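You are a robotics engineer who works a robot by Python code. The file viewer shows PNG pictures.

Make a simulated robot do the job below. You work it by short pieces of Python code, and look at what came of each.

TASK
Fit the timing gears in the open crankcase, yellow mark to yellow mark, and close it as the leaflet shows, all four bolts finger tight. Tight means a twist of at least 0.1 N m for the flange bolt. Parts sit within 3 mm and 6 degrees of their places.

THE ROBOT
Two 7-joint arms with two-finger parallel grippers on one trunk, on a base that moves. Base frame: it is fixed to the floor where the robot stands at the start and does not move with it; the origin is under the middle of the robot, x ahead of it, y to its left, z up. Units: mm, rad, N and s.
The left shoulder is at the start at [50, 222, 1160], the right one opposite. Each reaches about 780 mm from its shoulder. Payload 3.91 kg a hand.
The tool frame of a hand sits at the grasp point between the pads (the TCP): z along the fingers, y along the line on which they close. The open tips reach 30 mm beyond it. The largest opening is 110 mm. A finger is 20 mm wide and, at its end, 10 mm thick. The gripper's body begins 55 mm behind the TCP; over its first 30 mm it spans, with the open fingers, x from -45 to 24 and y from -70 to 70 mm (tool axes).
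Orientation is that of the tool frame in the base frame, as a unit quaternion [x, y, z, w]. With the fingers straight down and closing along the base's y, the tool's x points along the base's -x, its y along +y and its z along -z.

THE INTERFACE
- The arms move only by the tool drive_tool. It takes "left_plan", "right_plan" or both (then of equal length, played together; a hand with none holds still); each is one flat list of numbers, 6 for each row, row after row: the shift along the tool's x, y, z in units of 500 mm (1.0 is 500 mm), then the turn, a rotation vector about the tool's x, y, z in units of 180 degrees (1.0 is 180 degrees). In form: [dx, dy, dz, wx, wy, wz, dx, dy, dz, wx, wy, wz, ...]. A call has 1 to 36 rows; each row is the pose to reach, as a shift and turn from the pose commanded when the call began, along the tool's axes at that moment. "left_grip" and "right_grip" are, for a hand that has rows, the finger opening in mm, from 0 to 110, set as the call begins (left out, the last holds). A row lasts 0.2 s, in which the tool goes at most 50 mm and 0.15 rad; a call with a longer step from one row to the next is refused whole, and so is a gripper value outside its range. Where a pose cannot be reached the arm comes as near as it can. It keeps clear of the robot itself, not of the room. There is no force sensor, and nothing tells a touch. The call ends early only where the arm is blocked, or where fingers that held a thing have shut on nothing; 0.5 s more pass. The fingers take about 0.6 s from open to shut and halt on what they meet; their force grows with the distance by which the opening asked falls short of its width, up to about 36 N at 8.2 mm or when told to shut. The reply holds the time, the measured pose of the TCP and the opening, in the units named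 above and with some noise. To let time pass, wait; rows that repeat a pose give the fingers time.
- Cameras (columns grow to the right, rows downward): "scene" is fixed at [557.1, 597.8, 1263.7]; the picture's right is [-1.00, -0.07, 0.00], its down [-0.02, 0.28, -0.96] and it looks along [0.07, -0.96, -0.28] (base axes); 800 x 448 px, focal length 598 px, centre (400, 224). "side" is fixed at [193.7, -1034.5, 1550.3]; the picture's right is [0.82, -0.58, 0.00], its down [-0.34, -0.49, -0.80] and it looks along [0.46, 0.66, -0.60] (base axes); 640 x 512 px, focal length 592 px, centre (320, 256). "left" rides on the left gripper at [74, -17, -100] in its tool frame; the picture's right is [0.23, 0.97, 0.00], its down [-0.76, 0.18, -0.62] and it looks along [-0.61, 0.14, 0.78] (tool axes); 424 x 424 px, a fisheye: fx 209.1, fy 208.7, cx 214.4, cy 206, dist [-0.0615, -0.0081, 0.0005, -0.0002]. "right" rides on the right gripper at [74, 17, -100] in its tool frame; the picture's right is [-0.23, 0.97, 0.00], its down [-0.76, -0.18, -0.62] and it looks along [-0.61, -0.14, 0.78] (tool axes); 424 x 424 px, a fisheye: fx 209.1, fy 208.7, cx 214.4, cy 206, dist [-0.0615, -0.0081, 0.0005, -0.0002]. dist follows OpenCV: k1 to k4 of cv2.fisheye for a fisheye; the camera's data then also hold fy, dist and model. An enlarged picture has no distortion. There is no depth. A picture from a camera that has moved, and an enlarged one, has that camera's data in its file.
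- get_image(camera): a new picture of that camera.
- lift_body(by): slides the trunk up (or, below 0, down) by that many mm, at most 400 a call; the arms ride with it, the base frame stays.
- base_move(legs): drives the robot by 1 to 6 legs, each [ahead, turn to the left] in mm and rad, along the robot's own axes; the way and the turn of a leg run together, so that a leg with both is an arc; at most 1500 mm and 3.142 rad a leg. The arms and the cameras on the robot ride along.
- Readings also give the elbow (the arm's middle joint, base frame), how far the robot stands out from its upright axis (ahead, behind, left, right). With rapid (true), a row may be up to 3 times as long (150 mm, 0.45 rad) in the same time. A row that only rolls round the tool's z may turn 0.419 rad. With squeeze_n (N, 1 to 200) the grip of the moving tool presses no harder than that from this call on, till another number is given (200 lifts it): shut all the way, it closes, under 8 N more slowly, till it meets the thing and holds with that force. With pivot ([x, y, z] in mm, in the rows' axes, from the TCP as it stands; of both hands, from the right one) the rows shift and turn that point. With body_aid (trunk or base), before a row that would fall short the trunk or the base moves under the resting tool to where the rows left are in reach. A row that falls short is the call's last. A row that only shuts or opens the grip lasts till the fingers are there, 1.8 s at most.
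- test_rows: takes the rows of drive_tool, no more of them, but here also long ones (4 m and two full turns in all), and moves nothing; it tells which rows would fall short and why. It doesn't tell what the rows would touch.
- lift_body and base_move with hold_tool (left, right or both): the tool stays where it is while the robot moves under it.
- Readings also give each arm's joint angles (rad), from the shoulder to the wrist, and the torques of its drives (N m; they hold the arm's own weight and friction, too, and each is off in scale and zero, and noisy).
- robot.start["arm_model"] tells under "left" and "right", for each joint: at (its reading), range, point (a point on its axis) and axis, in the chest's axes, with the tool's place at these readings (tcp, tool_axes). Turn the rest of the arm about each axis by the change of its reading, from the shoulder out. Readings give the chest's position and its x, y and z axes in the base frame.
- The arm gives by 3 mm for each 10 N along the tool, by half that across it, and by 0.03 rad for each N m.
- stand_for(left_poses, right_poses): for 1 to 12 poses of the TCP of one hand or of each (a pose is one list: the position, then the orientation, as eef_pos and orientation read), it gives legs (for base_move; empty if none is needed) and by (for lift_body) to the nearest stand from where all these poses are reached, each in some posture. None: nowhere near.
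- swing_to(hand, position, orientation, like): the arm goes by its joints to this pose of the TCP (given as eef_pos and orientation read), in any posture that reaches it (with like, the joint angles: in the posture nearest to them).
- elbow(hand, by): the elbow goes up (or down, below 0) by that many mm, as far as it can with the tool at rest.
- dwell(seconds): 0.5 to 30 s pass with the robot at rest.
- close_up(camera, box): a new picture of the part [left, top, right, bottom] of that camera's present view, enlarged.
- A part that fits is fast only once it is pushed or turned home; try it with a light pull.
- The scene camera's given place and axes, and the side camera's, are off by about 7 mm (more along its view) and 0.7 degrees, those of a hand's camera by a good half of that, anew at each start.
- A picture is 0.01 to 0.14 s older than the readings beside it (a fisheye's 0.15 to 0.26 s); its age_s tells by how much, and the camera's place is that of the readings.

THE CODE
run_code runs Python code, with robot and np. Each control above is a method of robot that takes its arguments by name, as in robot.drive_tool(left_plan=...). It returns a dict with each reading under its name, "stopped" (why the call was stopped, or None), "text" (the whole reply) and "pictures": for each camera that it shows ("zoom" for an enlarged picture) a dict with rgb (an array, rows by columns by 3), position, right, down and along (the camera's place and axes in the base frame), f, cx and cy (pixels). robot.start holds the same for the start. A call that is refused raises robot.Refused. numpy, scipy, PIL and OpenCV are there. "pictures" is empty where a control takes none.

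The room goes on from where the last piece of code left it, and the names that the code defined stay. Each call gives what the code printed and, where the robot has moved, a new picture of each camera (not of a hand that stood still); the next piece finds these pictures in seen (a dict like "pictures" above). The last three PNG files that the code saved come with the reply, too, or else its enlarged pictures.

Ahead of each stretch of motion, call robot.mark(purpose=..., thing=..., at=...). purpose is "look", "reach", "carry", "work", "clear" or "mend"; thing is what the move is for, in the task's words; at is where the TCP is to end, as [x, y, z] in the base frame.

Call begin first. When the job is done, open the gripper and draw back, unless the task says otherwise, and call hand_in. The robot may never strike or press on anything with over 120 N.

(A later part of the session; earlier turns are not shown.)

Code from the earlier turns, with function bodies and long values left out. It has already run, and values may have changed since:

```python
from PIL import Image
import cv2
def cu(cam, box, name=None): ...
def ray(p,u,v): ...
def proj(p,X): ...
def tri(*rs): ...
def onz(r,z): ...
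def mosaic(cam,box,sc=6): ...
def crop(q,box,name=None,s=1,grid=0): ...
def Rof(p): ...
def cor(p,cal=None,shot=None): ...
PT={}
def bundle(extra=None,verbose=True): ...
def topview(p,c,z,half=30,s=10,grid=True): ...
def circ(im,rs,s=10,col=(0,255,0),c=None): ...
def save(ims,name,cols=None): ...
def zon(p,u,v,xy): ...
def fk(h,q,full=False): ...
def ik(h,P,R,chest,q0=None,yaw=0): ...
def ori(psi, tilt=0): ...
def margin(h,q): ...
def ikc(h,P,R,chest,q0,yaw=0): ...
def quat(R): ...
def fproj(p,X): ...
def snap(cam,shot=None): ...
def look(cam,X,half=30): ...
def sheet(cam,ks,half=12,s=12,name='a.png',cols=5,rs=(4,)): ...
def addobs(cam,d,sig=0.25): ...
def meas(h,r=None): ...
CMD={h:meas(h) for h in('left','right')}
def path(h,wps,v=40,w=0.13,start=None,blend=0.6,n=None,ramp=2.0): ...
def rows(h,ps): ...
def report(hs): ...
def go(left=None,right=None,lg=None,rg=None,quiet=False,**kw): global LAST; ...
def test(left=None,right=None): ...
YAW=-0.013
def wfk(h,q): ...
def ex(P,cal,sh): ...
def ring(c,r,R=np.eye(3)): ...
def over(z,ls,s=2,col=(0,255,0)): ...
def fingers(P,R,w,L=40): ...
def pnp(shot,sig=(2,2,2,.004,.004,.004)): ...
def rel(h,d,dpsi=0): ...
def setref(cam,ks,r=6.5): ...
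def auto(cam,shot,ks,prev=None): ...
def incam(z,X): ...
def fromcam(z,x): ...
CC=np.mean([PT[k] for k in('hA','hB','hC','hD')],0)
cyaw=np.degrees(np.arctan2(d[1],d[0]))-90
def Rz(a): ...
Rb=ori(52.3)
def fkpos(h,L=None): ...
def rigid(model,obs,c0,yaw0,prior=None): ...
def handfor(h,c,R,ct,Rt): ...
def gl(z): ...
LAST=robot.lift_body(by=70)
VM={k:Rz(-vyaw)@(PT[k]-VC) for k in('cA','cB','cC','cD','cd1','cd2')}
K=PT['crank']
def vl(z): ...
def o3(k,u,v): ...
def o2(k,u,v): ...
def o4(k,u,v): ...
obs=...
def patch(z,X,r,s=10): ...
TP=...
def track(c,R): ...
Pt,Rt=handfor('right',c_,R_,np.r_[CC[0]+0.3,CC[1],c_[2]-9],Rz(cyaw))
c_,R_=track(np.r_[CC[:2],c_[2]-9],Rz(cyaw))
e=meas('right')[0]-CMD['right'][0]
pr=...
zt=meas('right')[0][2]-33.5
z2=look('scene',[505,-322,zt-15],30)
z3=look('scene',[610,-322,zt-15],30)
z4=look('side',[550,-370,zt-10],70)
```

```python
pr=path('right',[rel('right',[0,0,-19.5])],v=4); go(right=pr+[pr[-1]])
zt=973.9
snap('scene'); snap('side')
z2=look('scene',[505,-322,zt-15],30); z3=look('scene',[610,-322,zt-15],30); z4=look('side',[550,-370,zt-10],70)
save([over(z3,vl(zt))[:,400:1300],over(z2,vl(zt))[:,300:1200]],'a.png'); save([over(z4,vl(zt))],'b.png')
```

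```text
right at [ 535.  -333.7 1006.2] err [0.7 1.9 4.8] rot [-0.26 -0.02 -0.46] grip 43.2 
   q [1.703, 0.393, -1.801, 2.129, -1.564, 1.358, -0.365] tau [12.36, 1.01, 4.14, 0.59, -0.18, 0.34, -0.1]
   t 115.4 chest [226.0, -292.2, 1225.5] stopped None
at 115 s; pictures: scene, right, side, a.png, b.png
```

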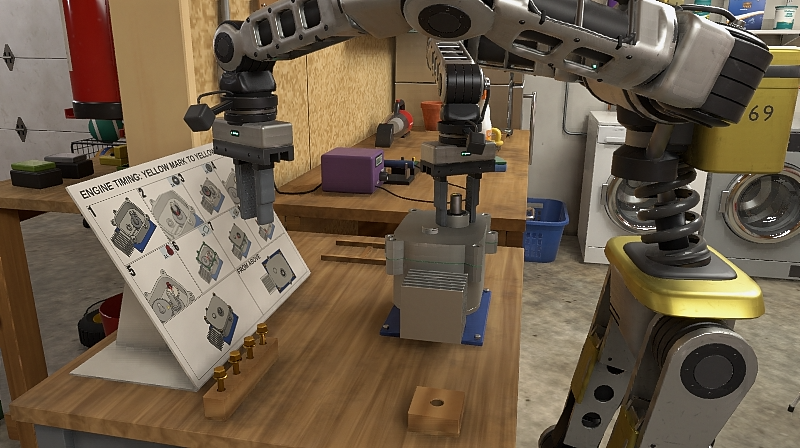

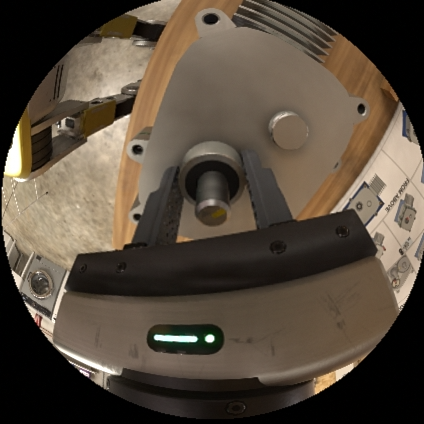

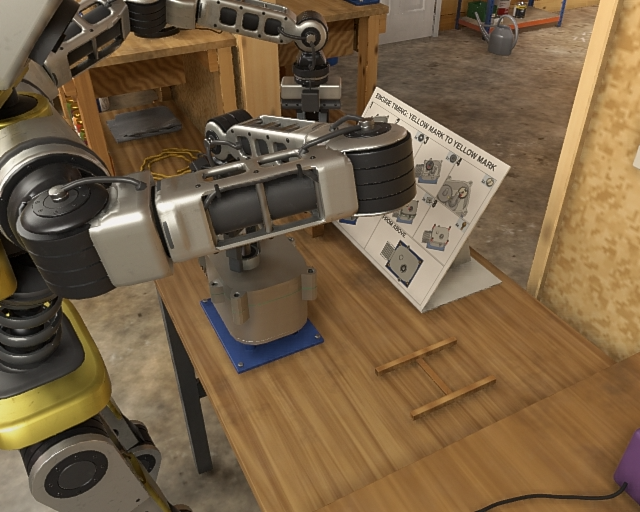

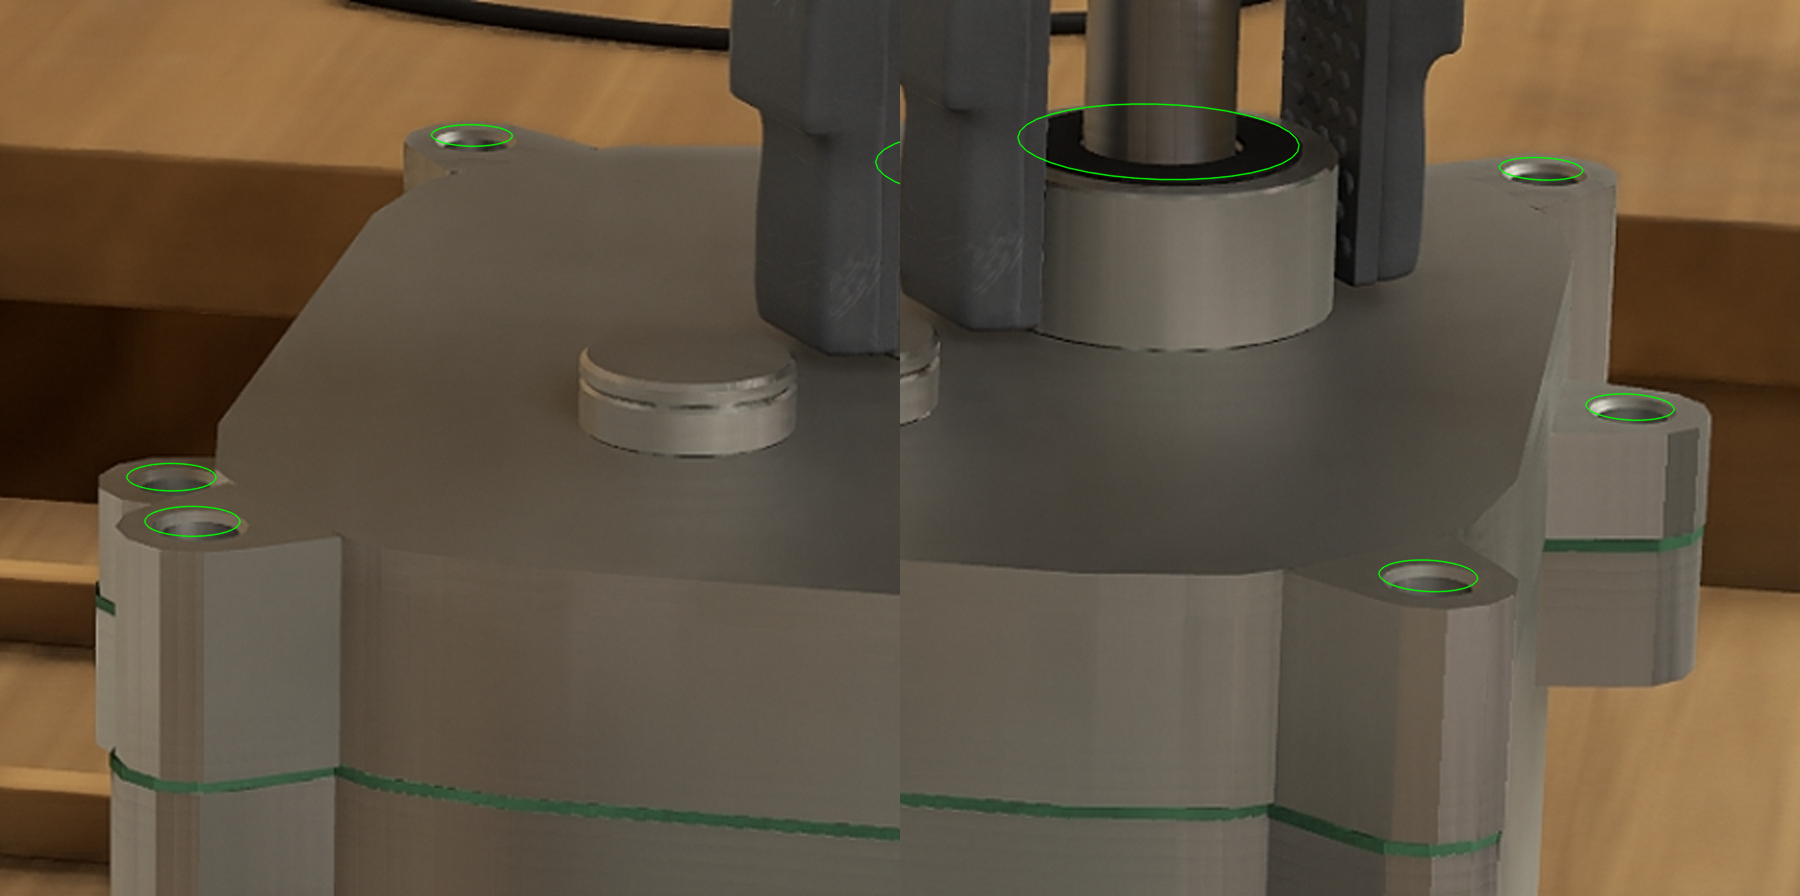

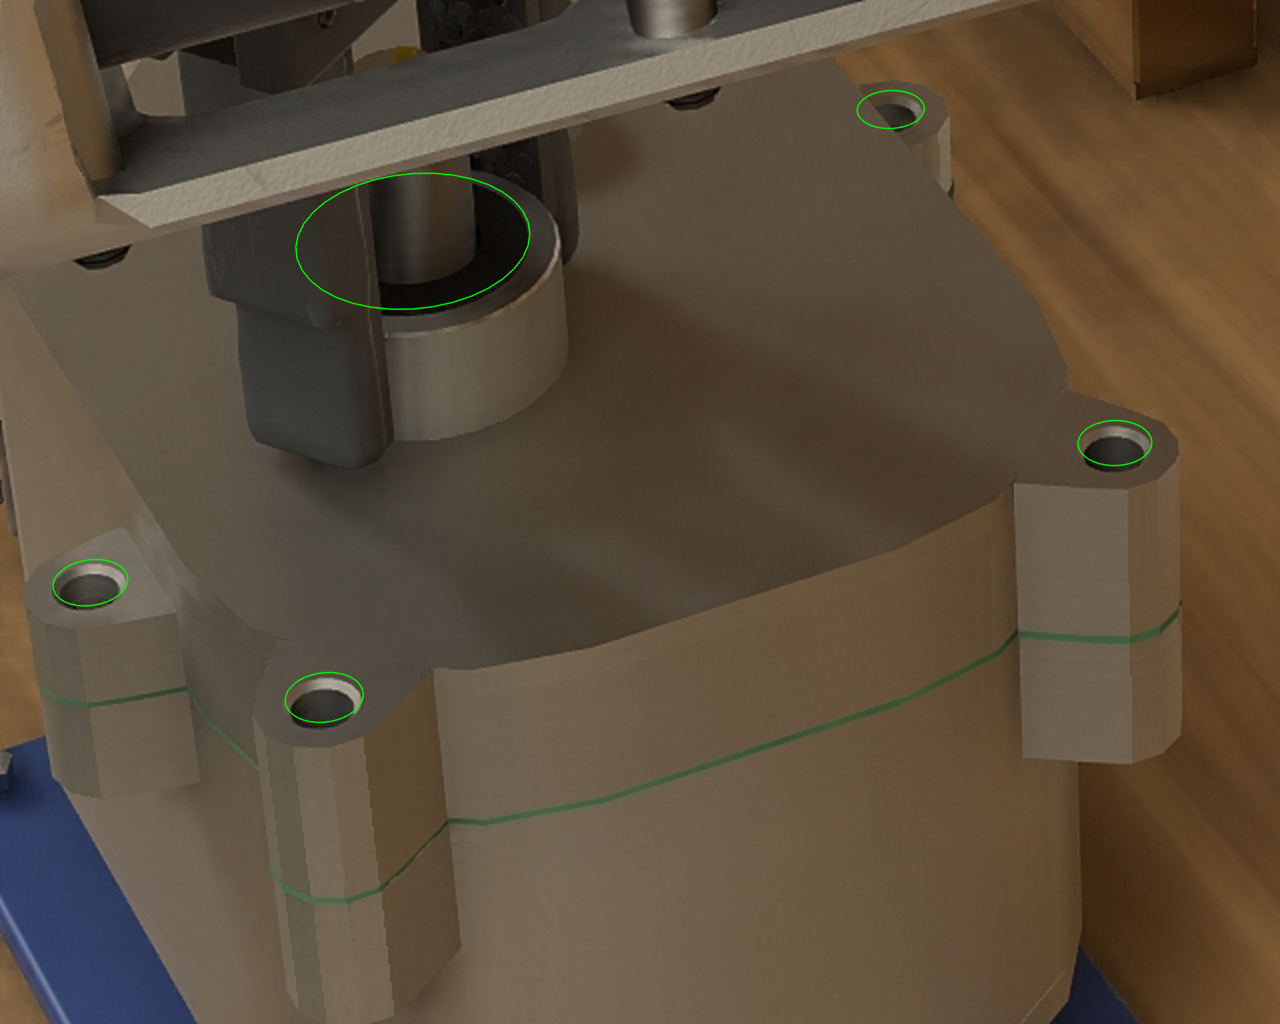

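```python
obs=[(z3,'cC',(475+400)/2,138/2),(z3,'cB',(199+400)/2,525/2),(z2,'cA',(1432-600)/2,579/2),(z2,'cd1',(1632-600)/2,411/2),(z2,'cD',(1544-600)/2,173/2),o4('cD',324,702),o4('cC',1114,447),o4('cd1',90,586)]
c_,R_=rigid(VM,obs,np.r_[CC[:2],zt],cyaw)
for k in 'ABCD': PT['k'+k]=c_+R_@VM['c'+k]; print(k,PT['k'+k],PT['k'+k]-PT['h'+k])
PT['kd1']=c_+R_@VM['cd1']; PT['kd2']=c_+R_@VM['cd2']
robot.mark(purpose='clear',thing='crankcase cover',at=[610,-640,1000])
go(right=[rel('right',[0,0,2])],rg=58,quiet=True)
pr=path('right',[rel('right',[0,0,72]),([575,-480,1070],ori(105)),([610,-640,1000],ori(90))],v=34)
b4=PT['b4']; print(b4)
pl=path('left',[([b4[0]-.5,b4[1]+2,940],Rb),([b4[0]-.5,b4[1]+2,900.5],Rb)],v=25,n=len(pr))
test(pl,pr)
robot.mark(purpose='reach',thing='flange bolt',at=[b4[0],b4[1],900])
go(left=pl+[pl[-1]],right=pr)
def boltview(b):
    snap('left'); snap('scene'); snap('side')
    P,R=meas('left'); ls=fingers(P,R,LAST['left_gripper_width']+2)+[ring(b,6)]
    z1=look('left',b-[0,0,6],22); z2=look('scene',b,30); z3=look('side',b,30)
    save([over(z1,ls),over(z2,ls)[:,500:1100],over(z3,ls)[100:950,340:940]],'a.png'); return z1,z2,z3
z1,z2,z3=boltview(b4)
```

```text
c [ 555.95 -322.72  973.42] rot(uvw) [ 0.02 -0.04  0.07] res 1.0
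A [ 504.976 -229.396  973.402] [-0.74  -0.425 29.702]
B [ 629.803 -245.667  973.48 ] [-0.277  0.389 29.814]
C [ 606.713 -416.18   973.423] [-0.292 -0.184 29.759]
D [ 482.293 -399.652  973.371] [-0.427 -0.59  29.707]
[ 803.864 -139.236  877.027]
every row is in reach
left at [ 803.8 -139.7  899.9] err [ 0.4 -2.5 -0.6] rot [-0.31 -0.15  0.06] grip 26.5 
   q [1.562, 0.255, -2.173, 0.892, -1.164, 1.103, 1.468] tau [16.0, 0.51, 3.77, -1.78, 0.0, 0.13, 0.06]
right at [ 607.6 -638.3 1002.2] err [-2.4  1.7  2.2] rot [-0.08  0.08  0.16] grip 58.5 
   q [1.737, 1.285, -1.874, 1.963, -1.585, 1.419, -0.911] tau [9.51, -1.65, 5.04, 0.66, -0.01, -0.01, 0.0]
   t 119.4 chest [226.1, -292.5, 1225.5] stopped None
at 119 s; pictures: scene, right, left, side
```

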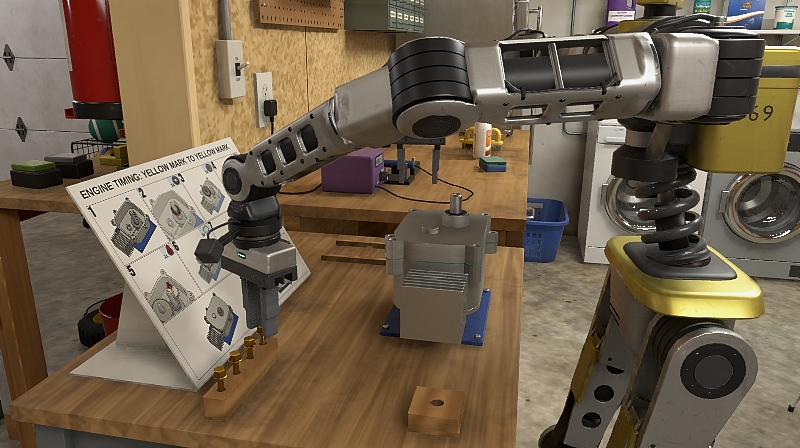

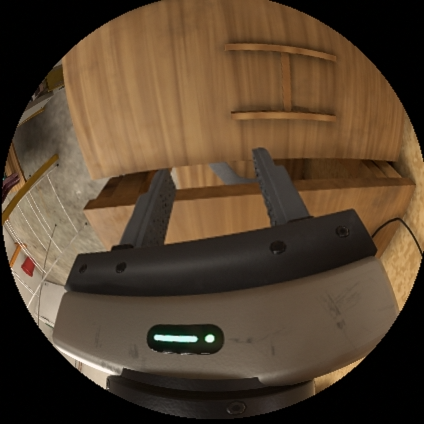

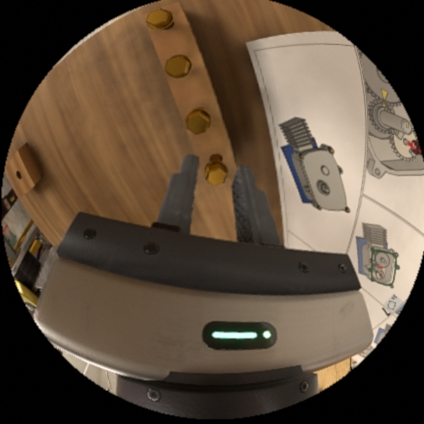

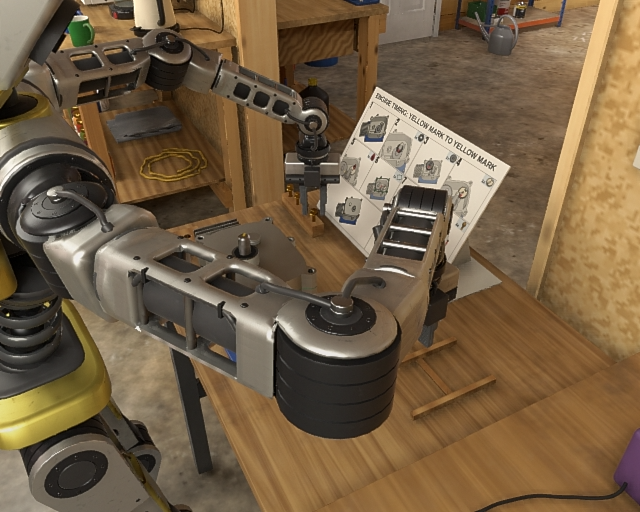

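View /workdir/runs/start0/a.png

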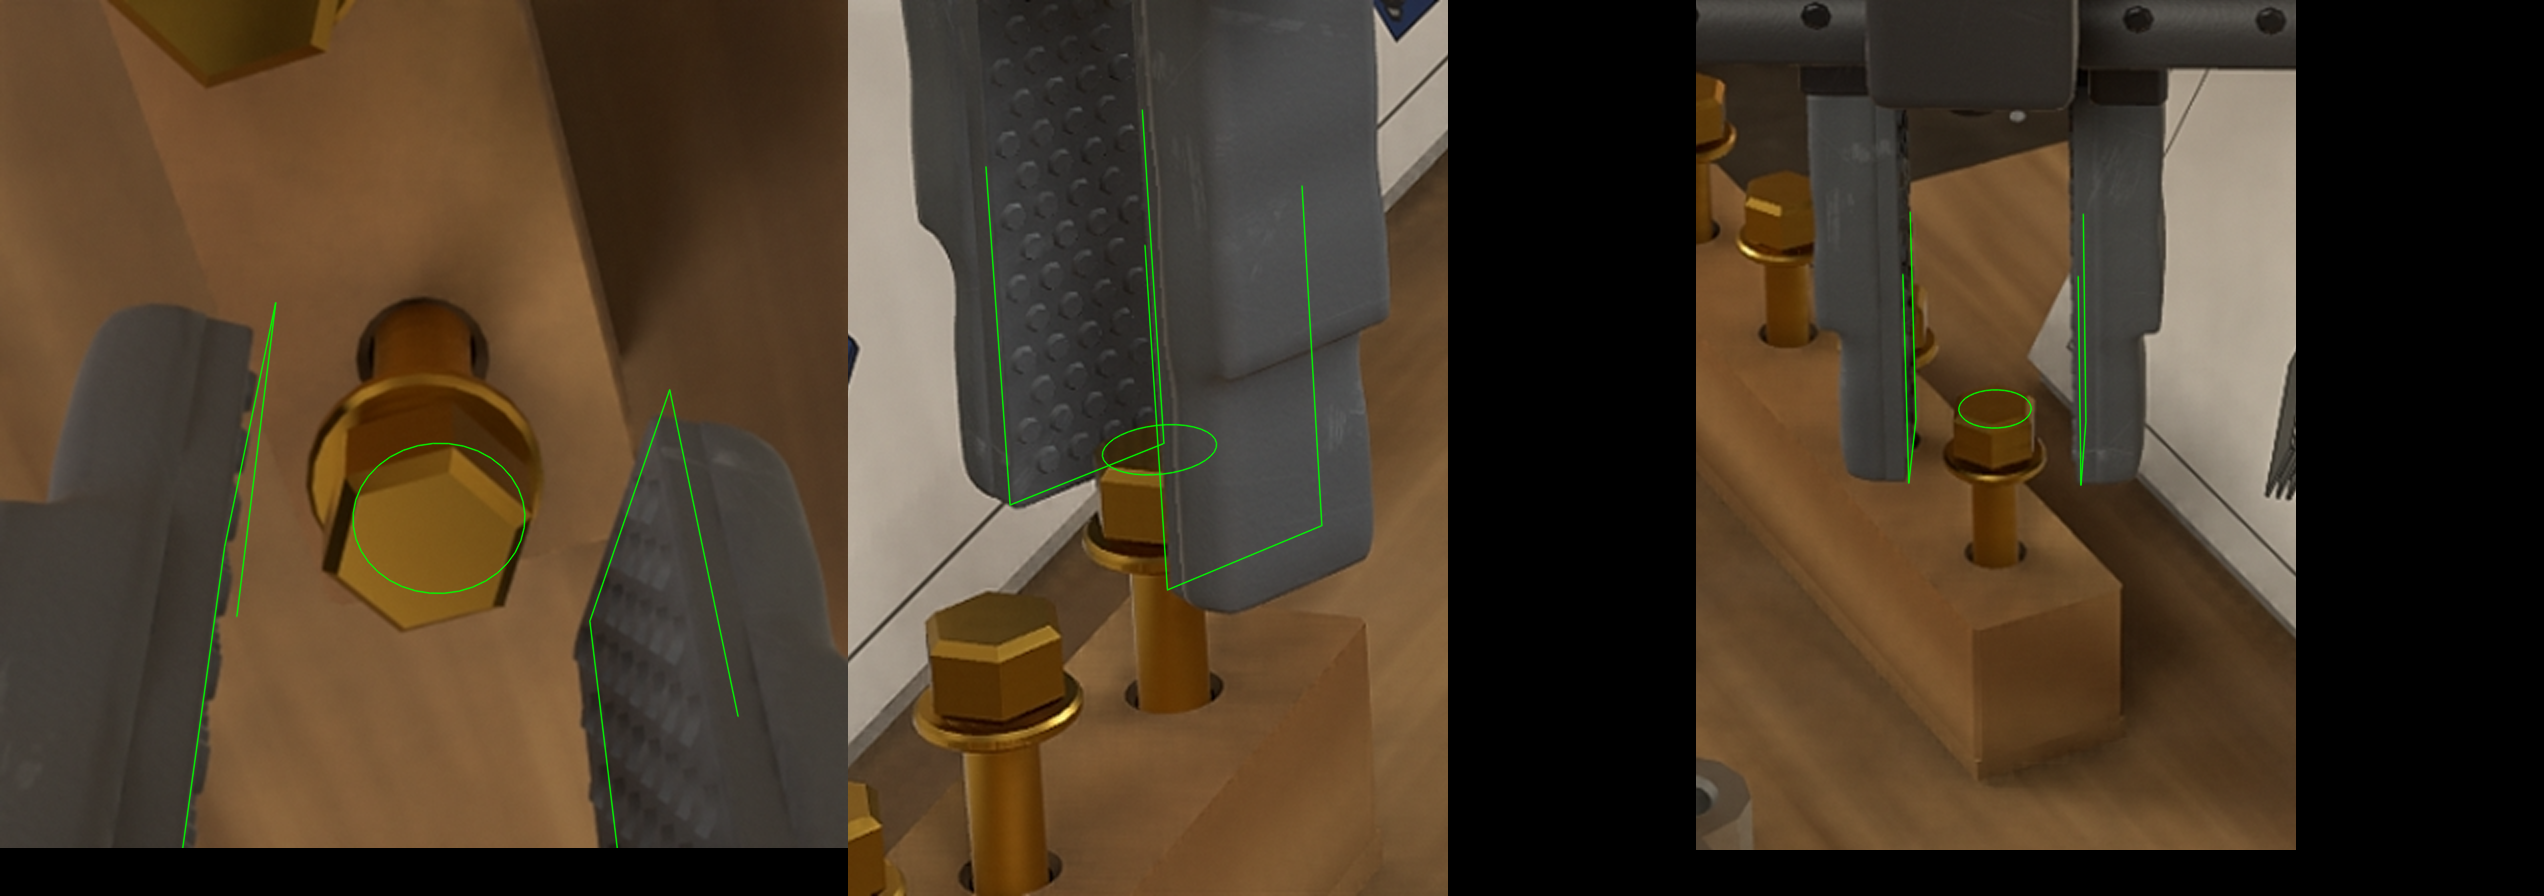

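```python
def hs(ims,name):
    h=max(i.shape[0] for i in ims); Image.fromarray(np.hstack([np.pad(i,((0,h-i.shape[0]),(0,0),(0,0))) for i in ims])).save(name)
go(left=[CMD['left']],lg=0,squeeze_n=200)
robot.mark(purpose='carry',thing='flange bolt',at=[630,-246,1012])
pl=path('left',[rel('left',[0,0,36])],v=10); go(left=pl+[pl[-1]])
def boltview(b,L=44):
    snap('left'); snap('scene'); snap('side')
    P,R=meas('left'); ls=fingers(P,R,LAST['left_gripper_width']+2)+[ring(b,6),ring(b-[0,0,L],3.8),ring(b-[0,0,14],3.8)]
    z1=look('left',b-[0,0,15],22); z2=look('scene',b-[0,0,20],30); z3=look('side',b-[0,0,20],30)
    hs([over(z1,ls)[:,124:724],over(z2,ls)[:,550:1050],over(z3,ls)[100:950,390:890]],'a.png'); return z1,z2,z3
z1,z2,z3=boltview(b4+[0,0,meas('left')[0][2]-899.9])
```

```text
left at [ 803.8 -139.7  900.2] err [ 0.4 -2.5 -0.3] rot [-0.31 -0.15  0.06] grip 13.6 
   q [1.564, 0.255, -2.173, 0.892, -1.164, 1.103, 1.468] tau [15.23, 0.56, 3.63, -2.04, 0.03, 0.11, 0.04]
   t 120.0 chest [226.1, -292.5, 1225.6] stopped None
left at [ 803.2 -139.7  937.3] err [-0.2 -2.5  0.8] rot [-0.31 -0.15  0.06] grip 13.6 
   q [1.642, 0.284, -2.159, 0.958, -1.157, 1.154, 1.491] tau [16.04, 0.26, 4.08, -2.44, 0.06, 0.15, 0.02]
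   t 121.7 chest [226.1, -292.5, 1225.6] stopped None
at 122 s; pictures: scene, left, side, a.png
```

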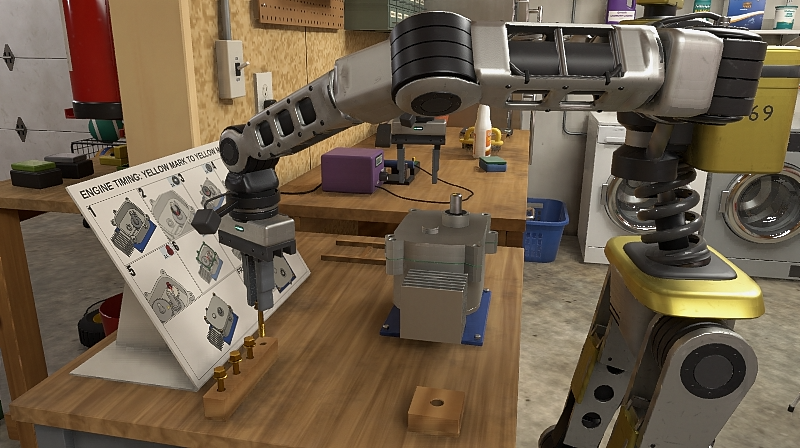

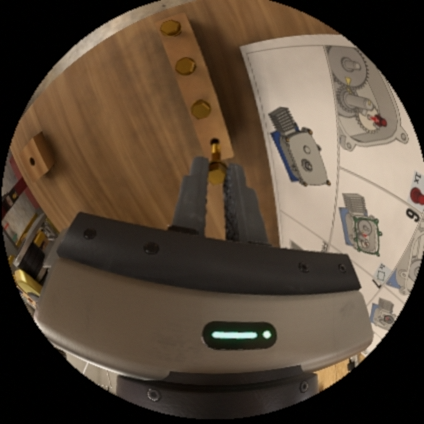

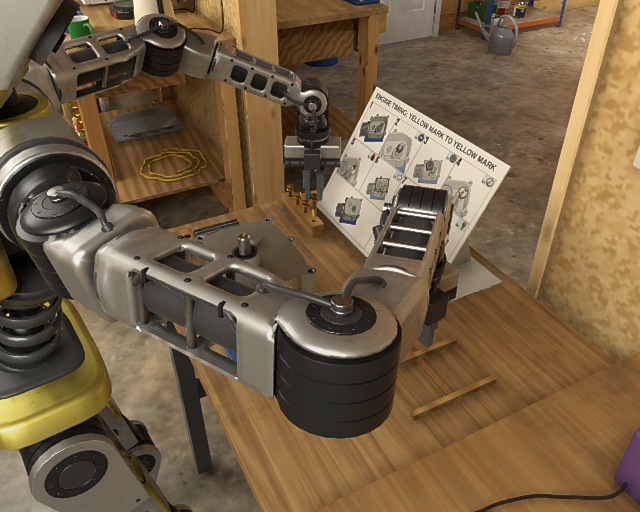

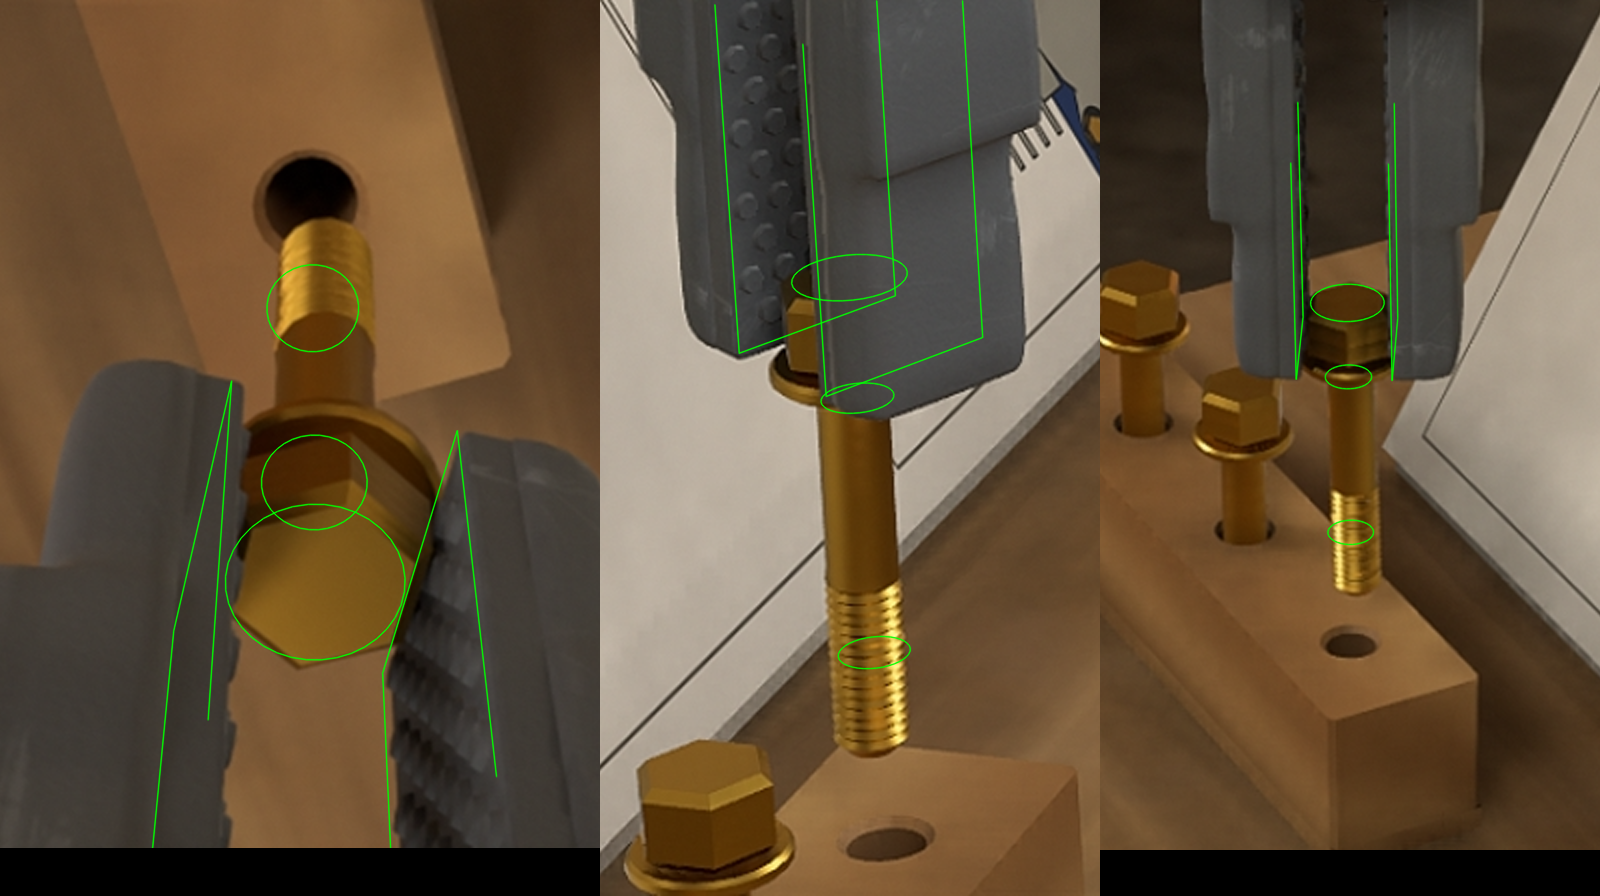

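```python
CH=np.array(LAST['chest position'])
for k in 'ABCD':
    q,e=ik('left',np.r_[PT['k'+k][:2],1020],ori(52.3),CH,[1.9,.3,-1.85,1.8,-1.3,1.3,2.3],YAW); print(k,q,e)
H=PT['kB']; Rh=ori(80)
pl=path('left',[rel('left',[-12,-6,70]),([H[0]+40,H[1]+25,1075],Rh),[H[0],H[1]+1.5,1072],[H[0],H[1]+1.5,1056]],v=32,blend=0.5)
test(left=pl); go(left=pl+[pl[-1]]*2)
def holeview(H,shot=None):
    snap('left',shot); snap('scene'); snap('side')
    P,R=meas('left'); tip=np.r_[H[:2],P[2]-77.7]; ls=[ring(tip+[0,0,1.2],3.8),ring(H,5.5),ring(tip+[0,0,38],3.8)]
    z1=look('left',H+[0,0,20],22); z2=look('scene',H+[0,0,22],30); z3=look('side',H+[0,0,22],30)
    hs([over(z1,ls)[:,124:724],over(z2,ls)[:,550:1050],over(z3,ls)[100:950,390:890]],'a.png'); return z1,z2,z3
z1,z2,z3=holeview(H)
```

```text
A [ 1.894  0.456 -1.93   2.297 -1.487  1.223  2.7  ] 0.0011498456585738246
B [ 1.804  0.397 -1.895  1.814 -1.411  1.297  2.286] 0.00011859291969287931
C [ 1.749 -0.147 -1.822  1.384 -1.34   1.336  2.407] 0.0010489624640971041
D [ 1.689 -0.116 -1.703  1.839 -1.495  1.399  2.866] 0.0010486112370975001
every row is in reach
left at [ 627.8 -247.  1056.4] err [-2.  -2.8  0.4] rot [-0.16  0.01 -0.39] grip 13.6 
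   q [2.131, 0.295, -2.161, 1.82, -1.091, 1.093, 2.646] tau [11.8, 1.2, 4.74, -2.45, 0.07, 0.15, 0.06]
   t 124.4 chest [227.0, -293.2, 1226.6] stopped None
at 124 s; pictures: scene, left, side, a.png
```

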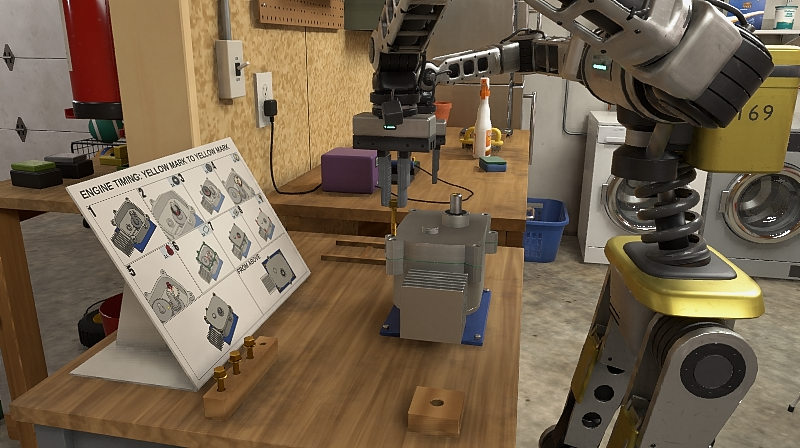

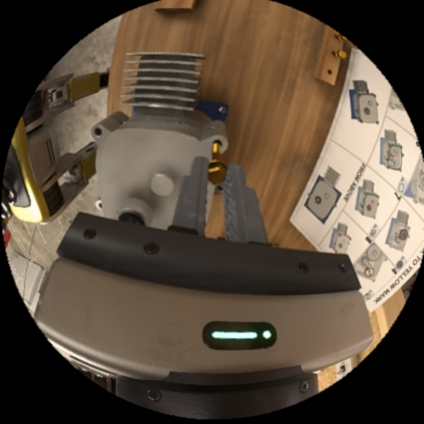

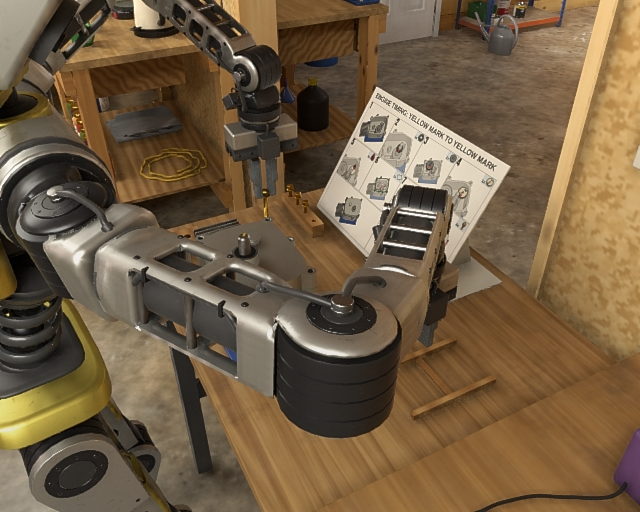

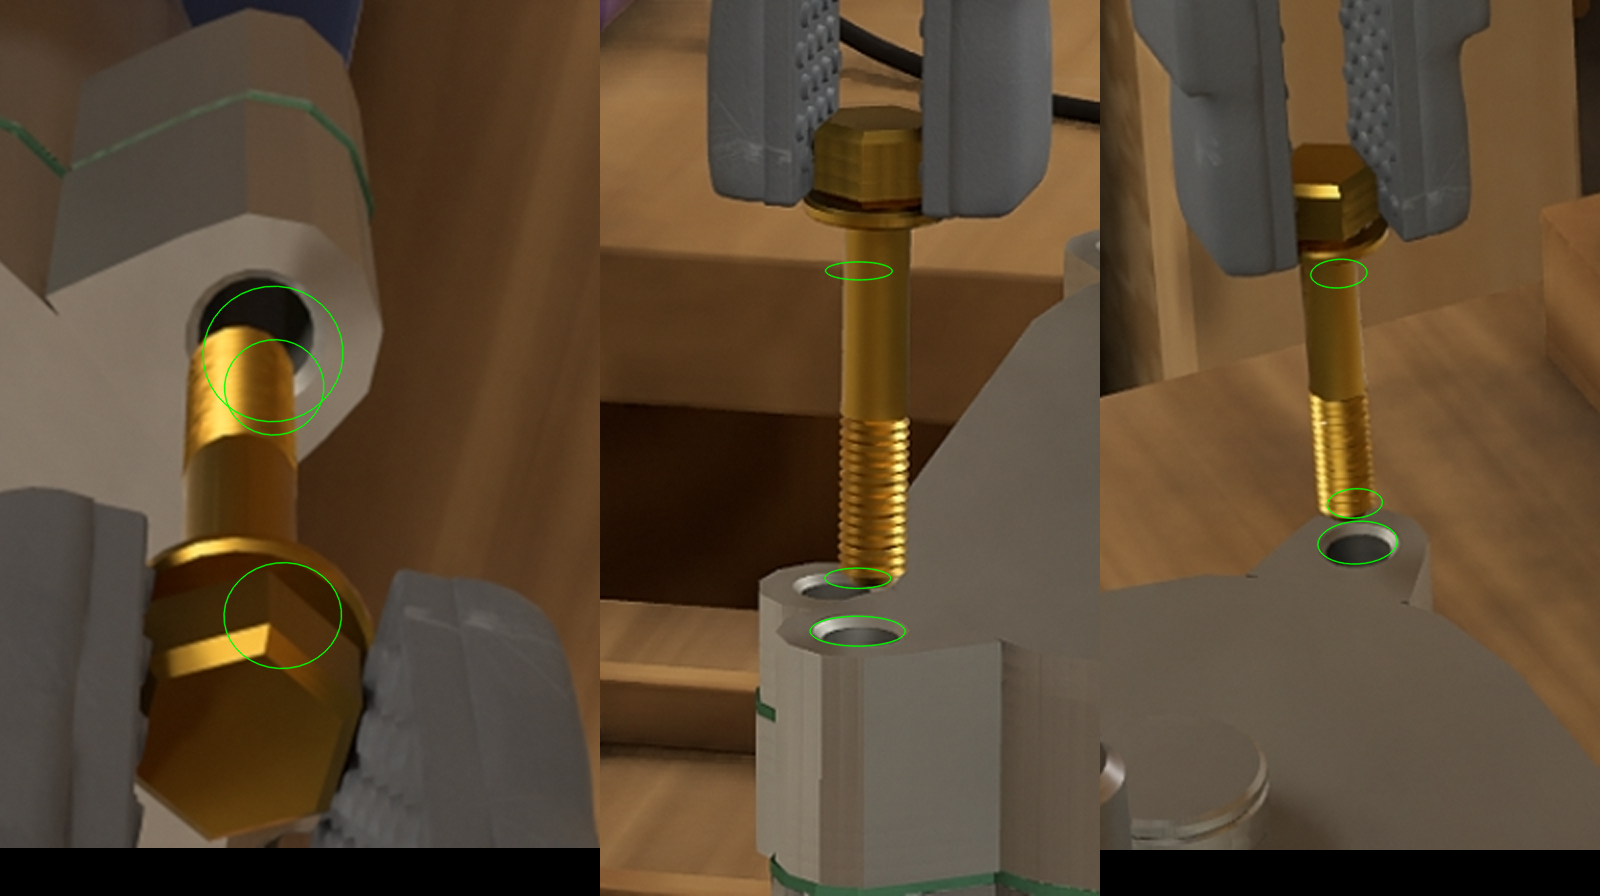

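```python
go(left=path('left',[rel('left',[1.1,0.3,-3]),rel('left',[1.1,0.3,-11])],v=3.5,blend=0.3))
e=meas('left')[0]-CMD['left'][0]
if e[2]<2:
    go(left=path('left',[rel('left',[0,0,-27])],v=7))
    e=meas('left')[0]-CMD['left'][0]
z1,z2,z3=holeview(H)
```

```text
left at [ 629.8 -245.1 1045.6] err [-1.1 -1.2  0.6] rot [-0.15  0.18 -0.39] grip 13.6 
   q [2.11, 0.29, -2.175, 1.815, -1.11, 1.073, 2.648] tau [11.6, 0.75, 4.41, -2.2, -0.11, 0.01, 0.11]
   t 125.8 chest [227.0, -293.1, 1226.6] stopped None
left at [ 629.7 -246.5 1018.3] err [-1.2 -2.6  0.3] rot [-0.18 -0.15  0.18] grip 13.6 
   q [2.063, 0.269, -2.211, 1.817, -1.162, 1.014, 2.684] tau [12.69, 1.06, 4.44, -2.22, -0.26, 0.06, 0.09]
   t 127.5 chest [227.0, -293.1, 1226.6] stopped None
at 127 s; pictures: scene, left, side, a.png
```

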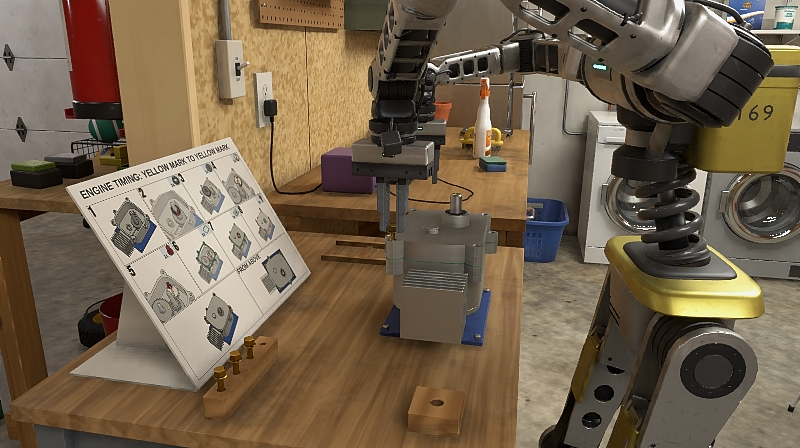

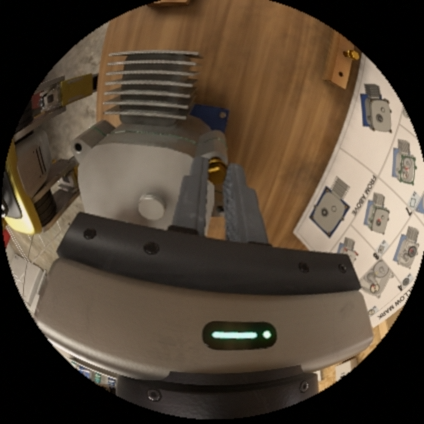

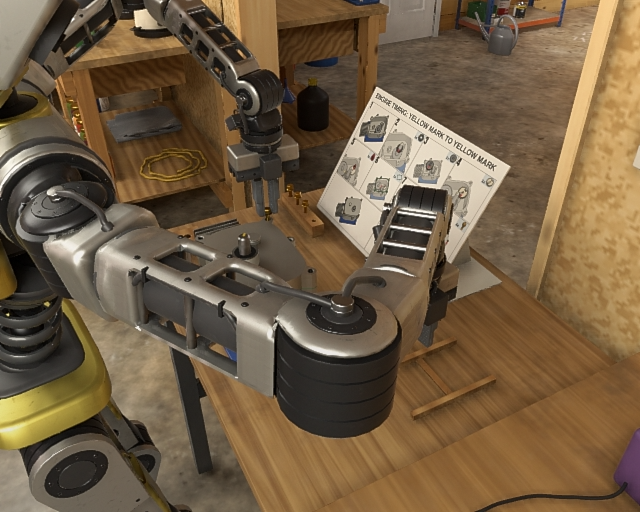

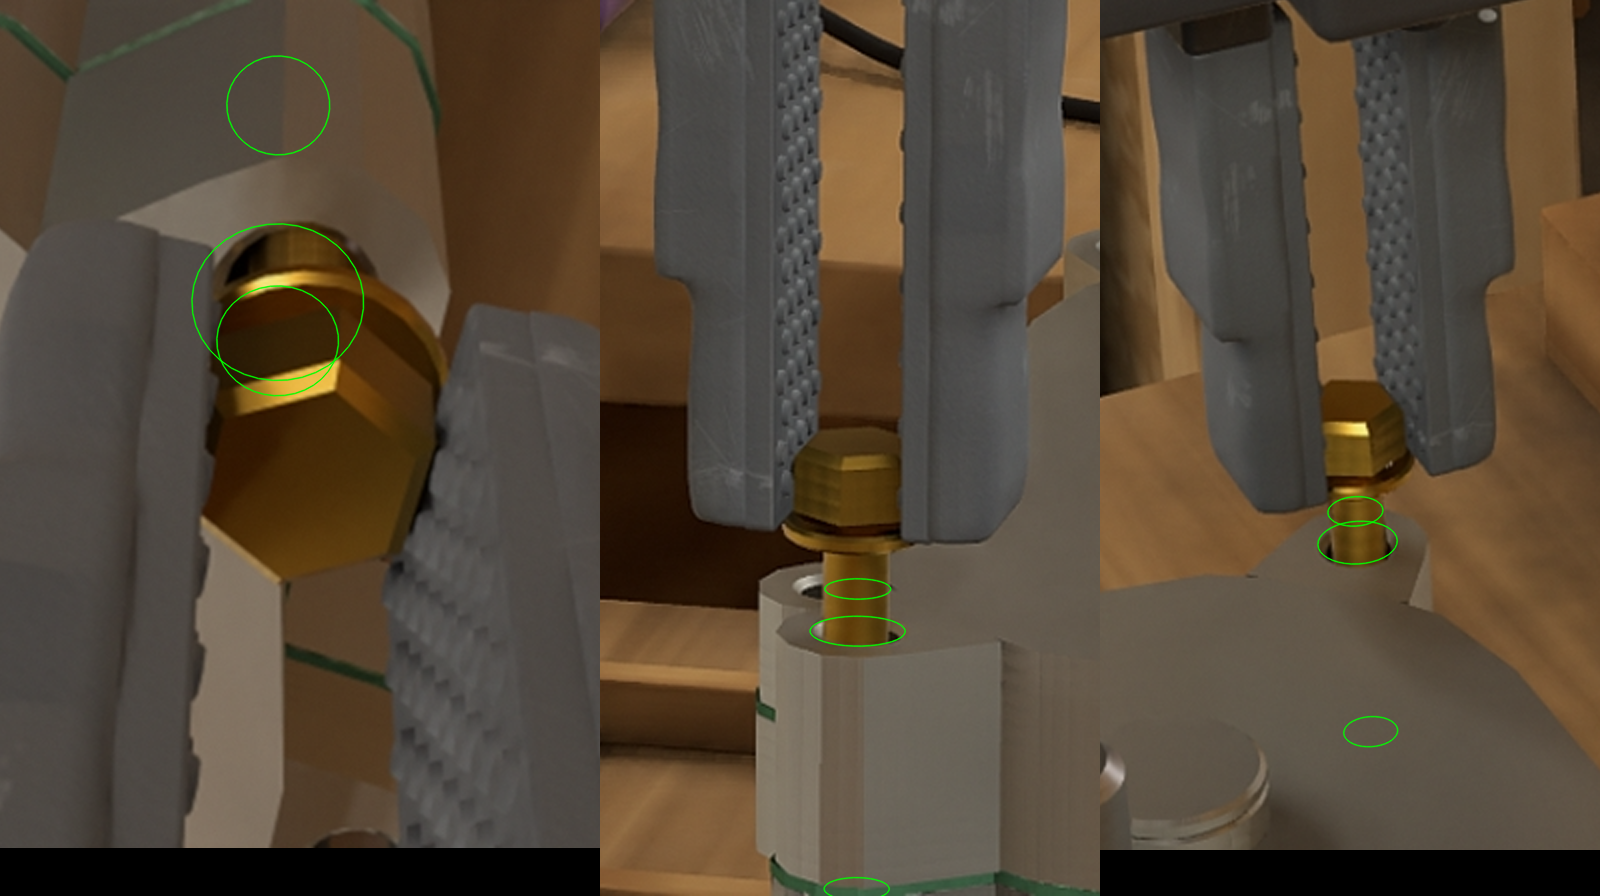

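```python
for i in range(3):
    go(left=path('left',[rel('left',[0,0,-4])],v=3))
    e=meas('left')[0]-CMD['left'][0]
    if e[2]>1.4: break
def gapview(H,name='a.png',side=True):
    snap('scene'); snap('side'); ims=[]
    for cam in (['scene','side'] if side else ['scene']):
        z=look(cam,H+[0,0,10],15); q=cor(z); d=H-q['position']; a=np.cross(d,[0,0,1]); a/=np.linalg.norm(a); s=20
        jj,ii=np.meshgrid(np.arange(800),np.arange(700)); Y=H+(jj[...,None]/s-20)*a+(27-ii[...,None]/s)*np.array([0,0,1.])
        uv=proj(q,Y).astype(np.float32); im=cv2.remap(z['rgb'],uv[...,0]-.5,uv[...,1]-.5,cv2.INTER_CUBIC)
        for k in range(0,27,2): cv2.line(im,(394,540-k*s),(406,540-k*s),(0,255,255),1); cv2.putText(im,str(k),(409,544-k*s),0,.4,(0,255,255),1)
        ims.append(im)
    if name: hs(ims,name)
    return ims
_=gapview(H)
```

```text
left at [ 629.7 -246.6 1016. ] err [-1.2 -2.7  2. ] rot [-0.18 -0.15  0.02] grip 13.6 
   q [2.056, 0.264, -2.218, 1.813, -1.171, 1.007, 2.688] tau [12.59, 0.95, 4.29, -2.1, -0.24, 0.0, 0.1]
   t 128.5 chest [227.0, -293.1, 1226.6] stopped None
at 128 s; pictures: scene, left, side, a.png
```

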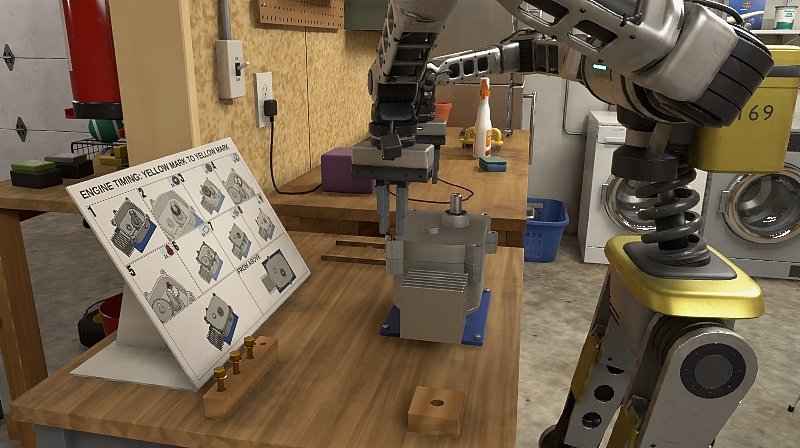

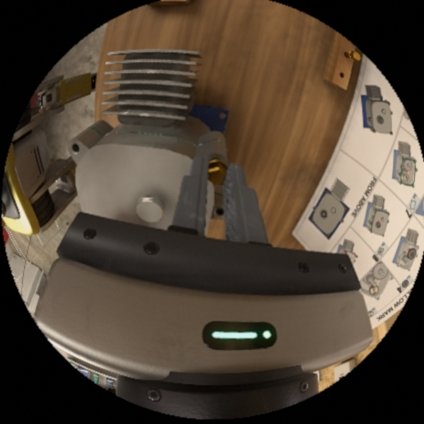

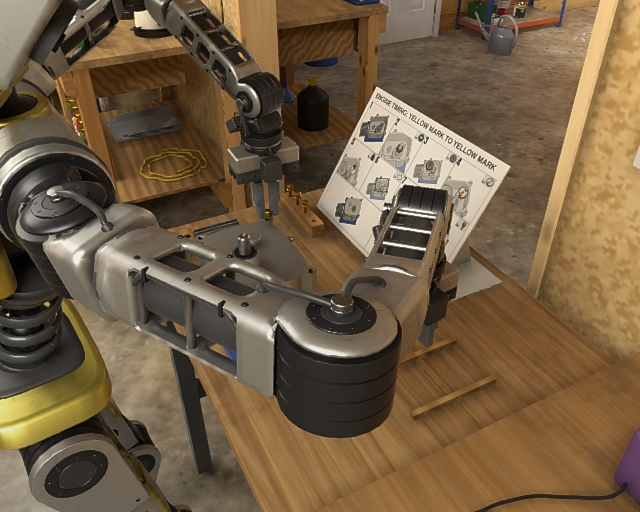

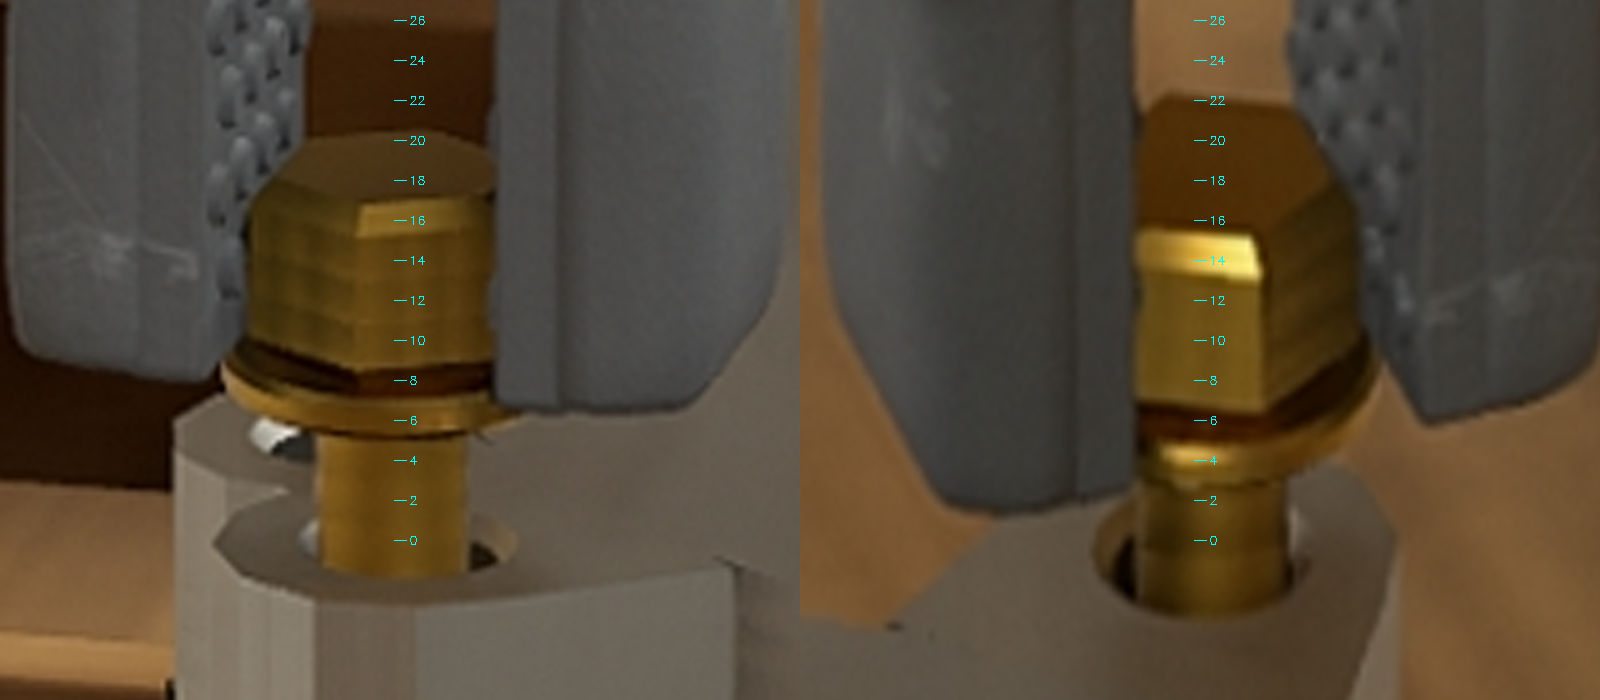

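```python
go(left=path('left',[rel('left',[-0.3,0,-5])],v=3))
_=gapview(H)
```

```text
left at [ 630.1 -246.8 1011.6] err [-0.5 -2.9  2.6] rot [-0.18 -0.15  0.02] grip 13.6 
   q [2.049, 0.262, -2.222, 1.812, -1.175, 1.002, 2.69] tau [10.68, 0.13, 3.96, -2.52, -0.18, -0.03, 0.01]
   t 129.3 chest [226.5, -293.0, 1226.7] stopped None
at 129 s; pictures: scene, side, a.png
```

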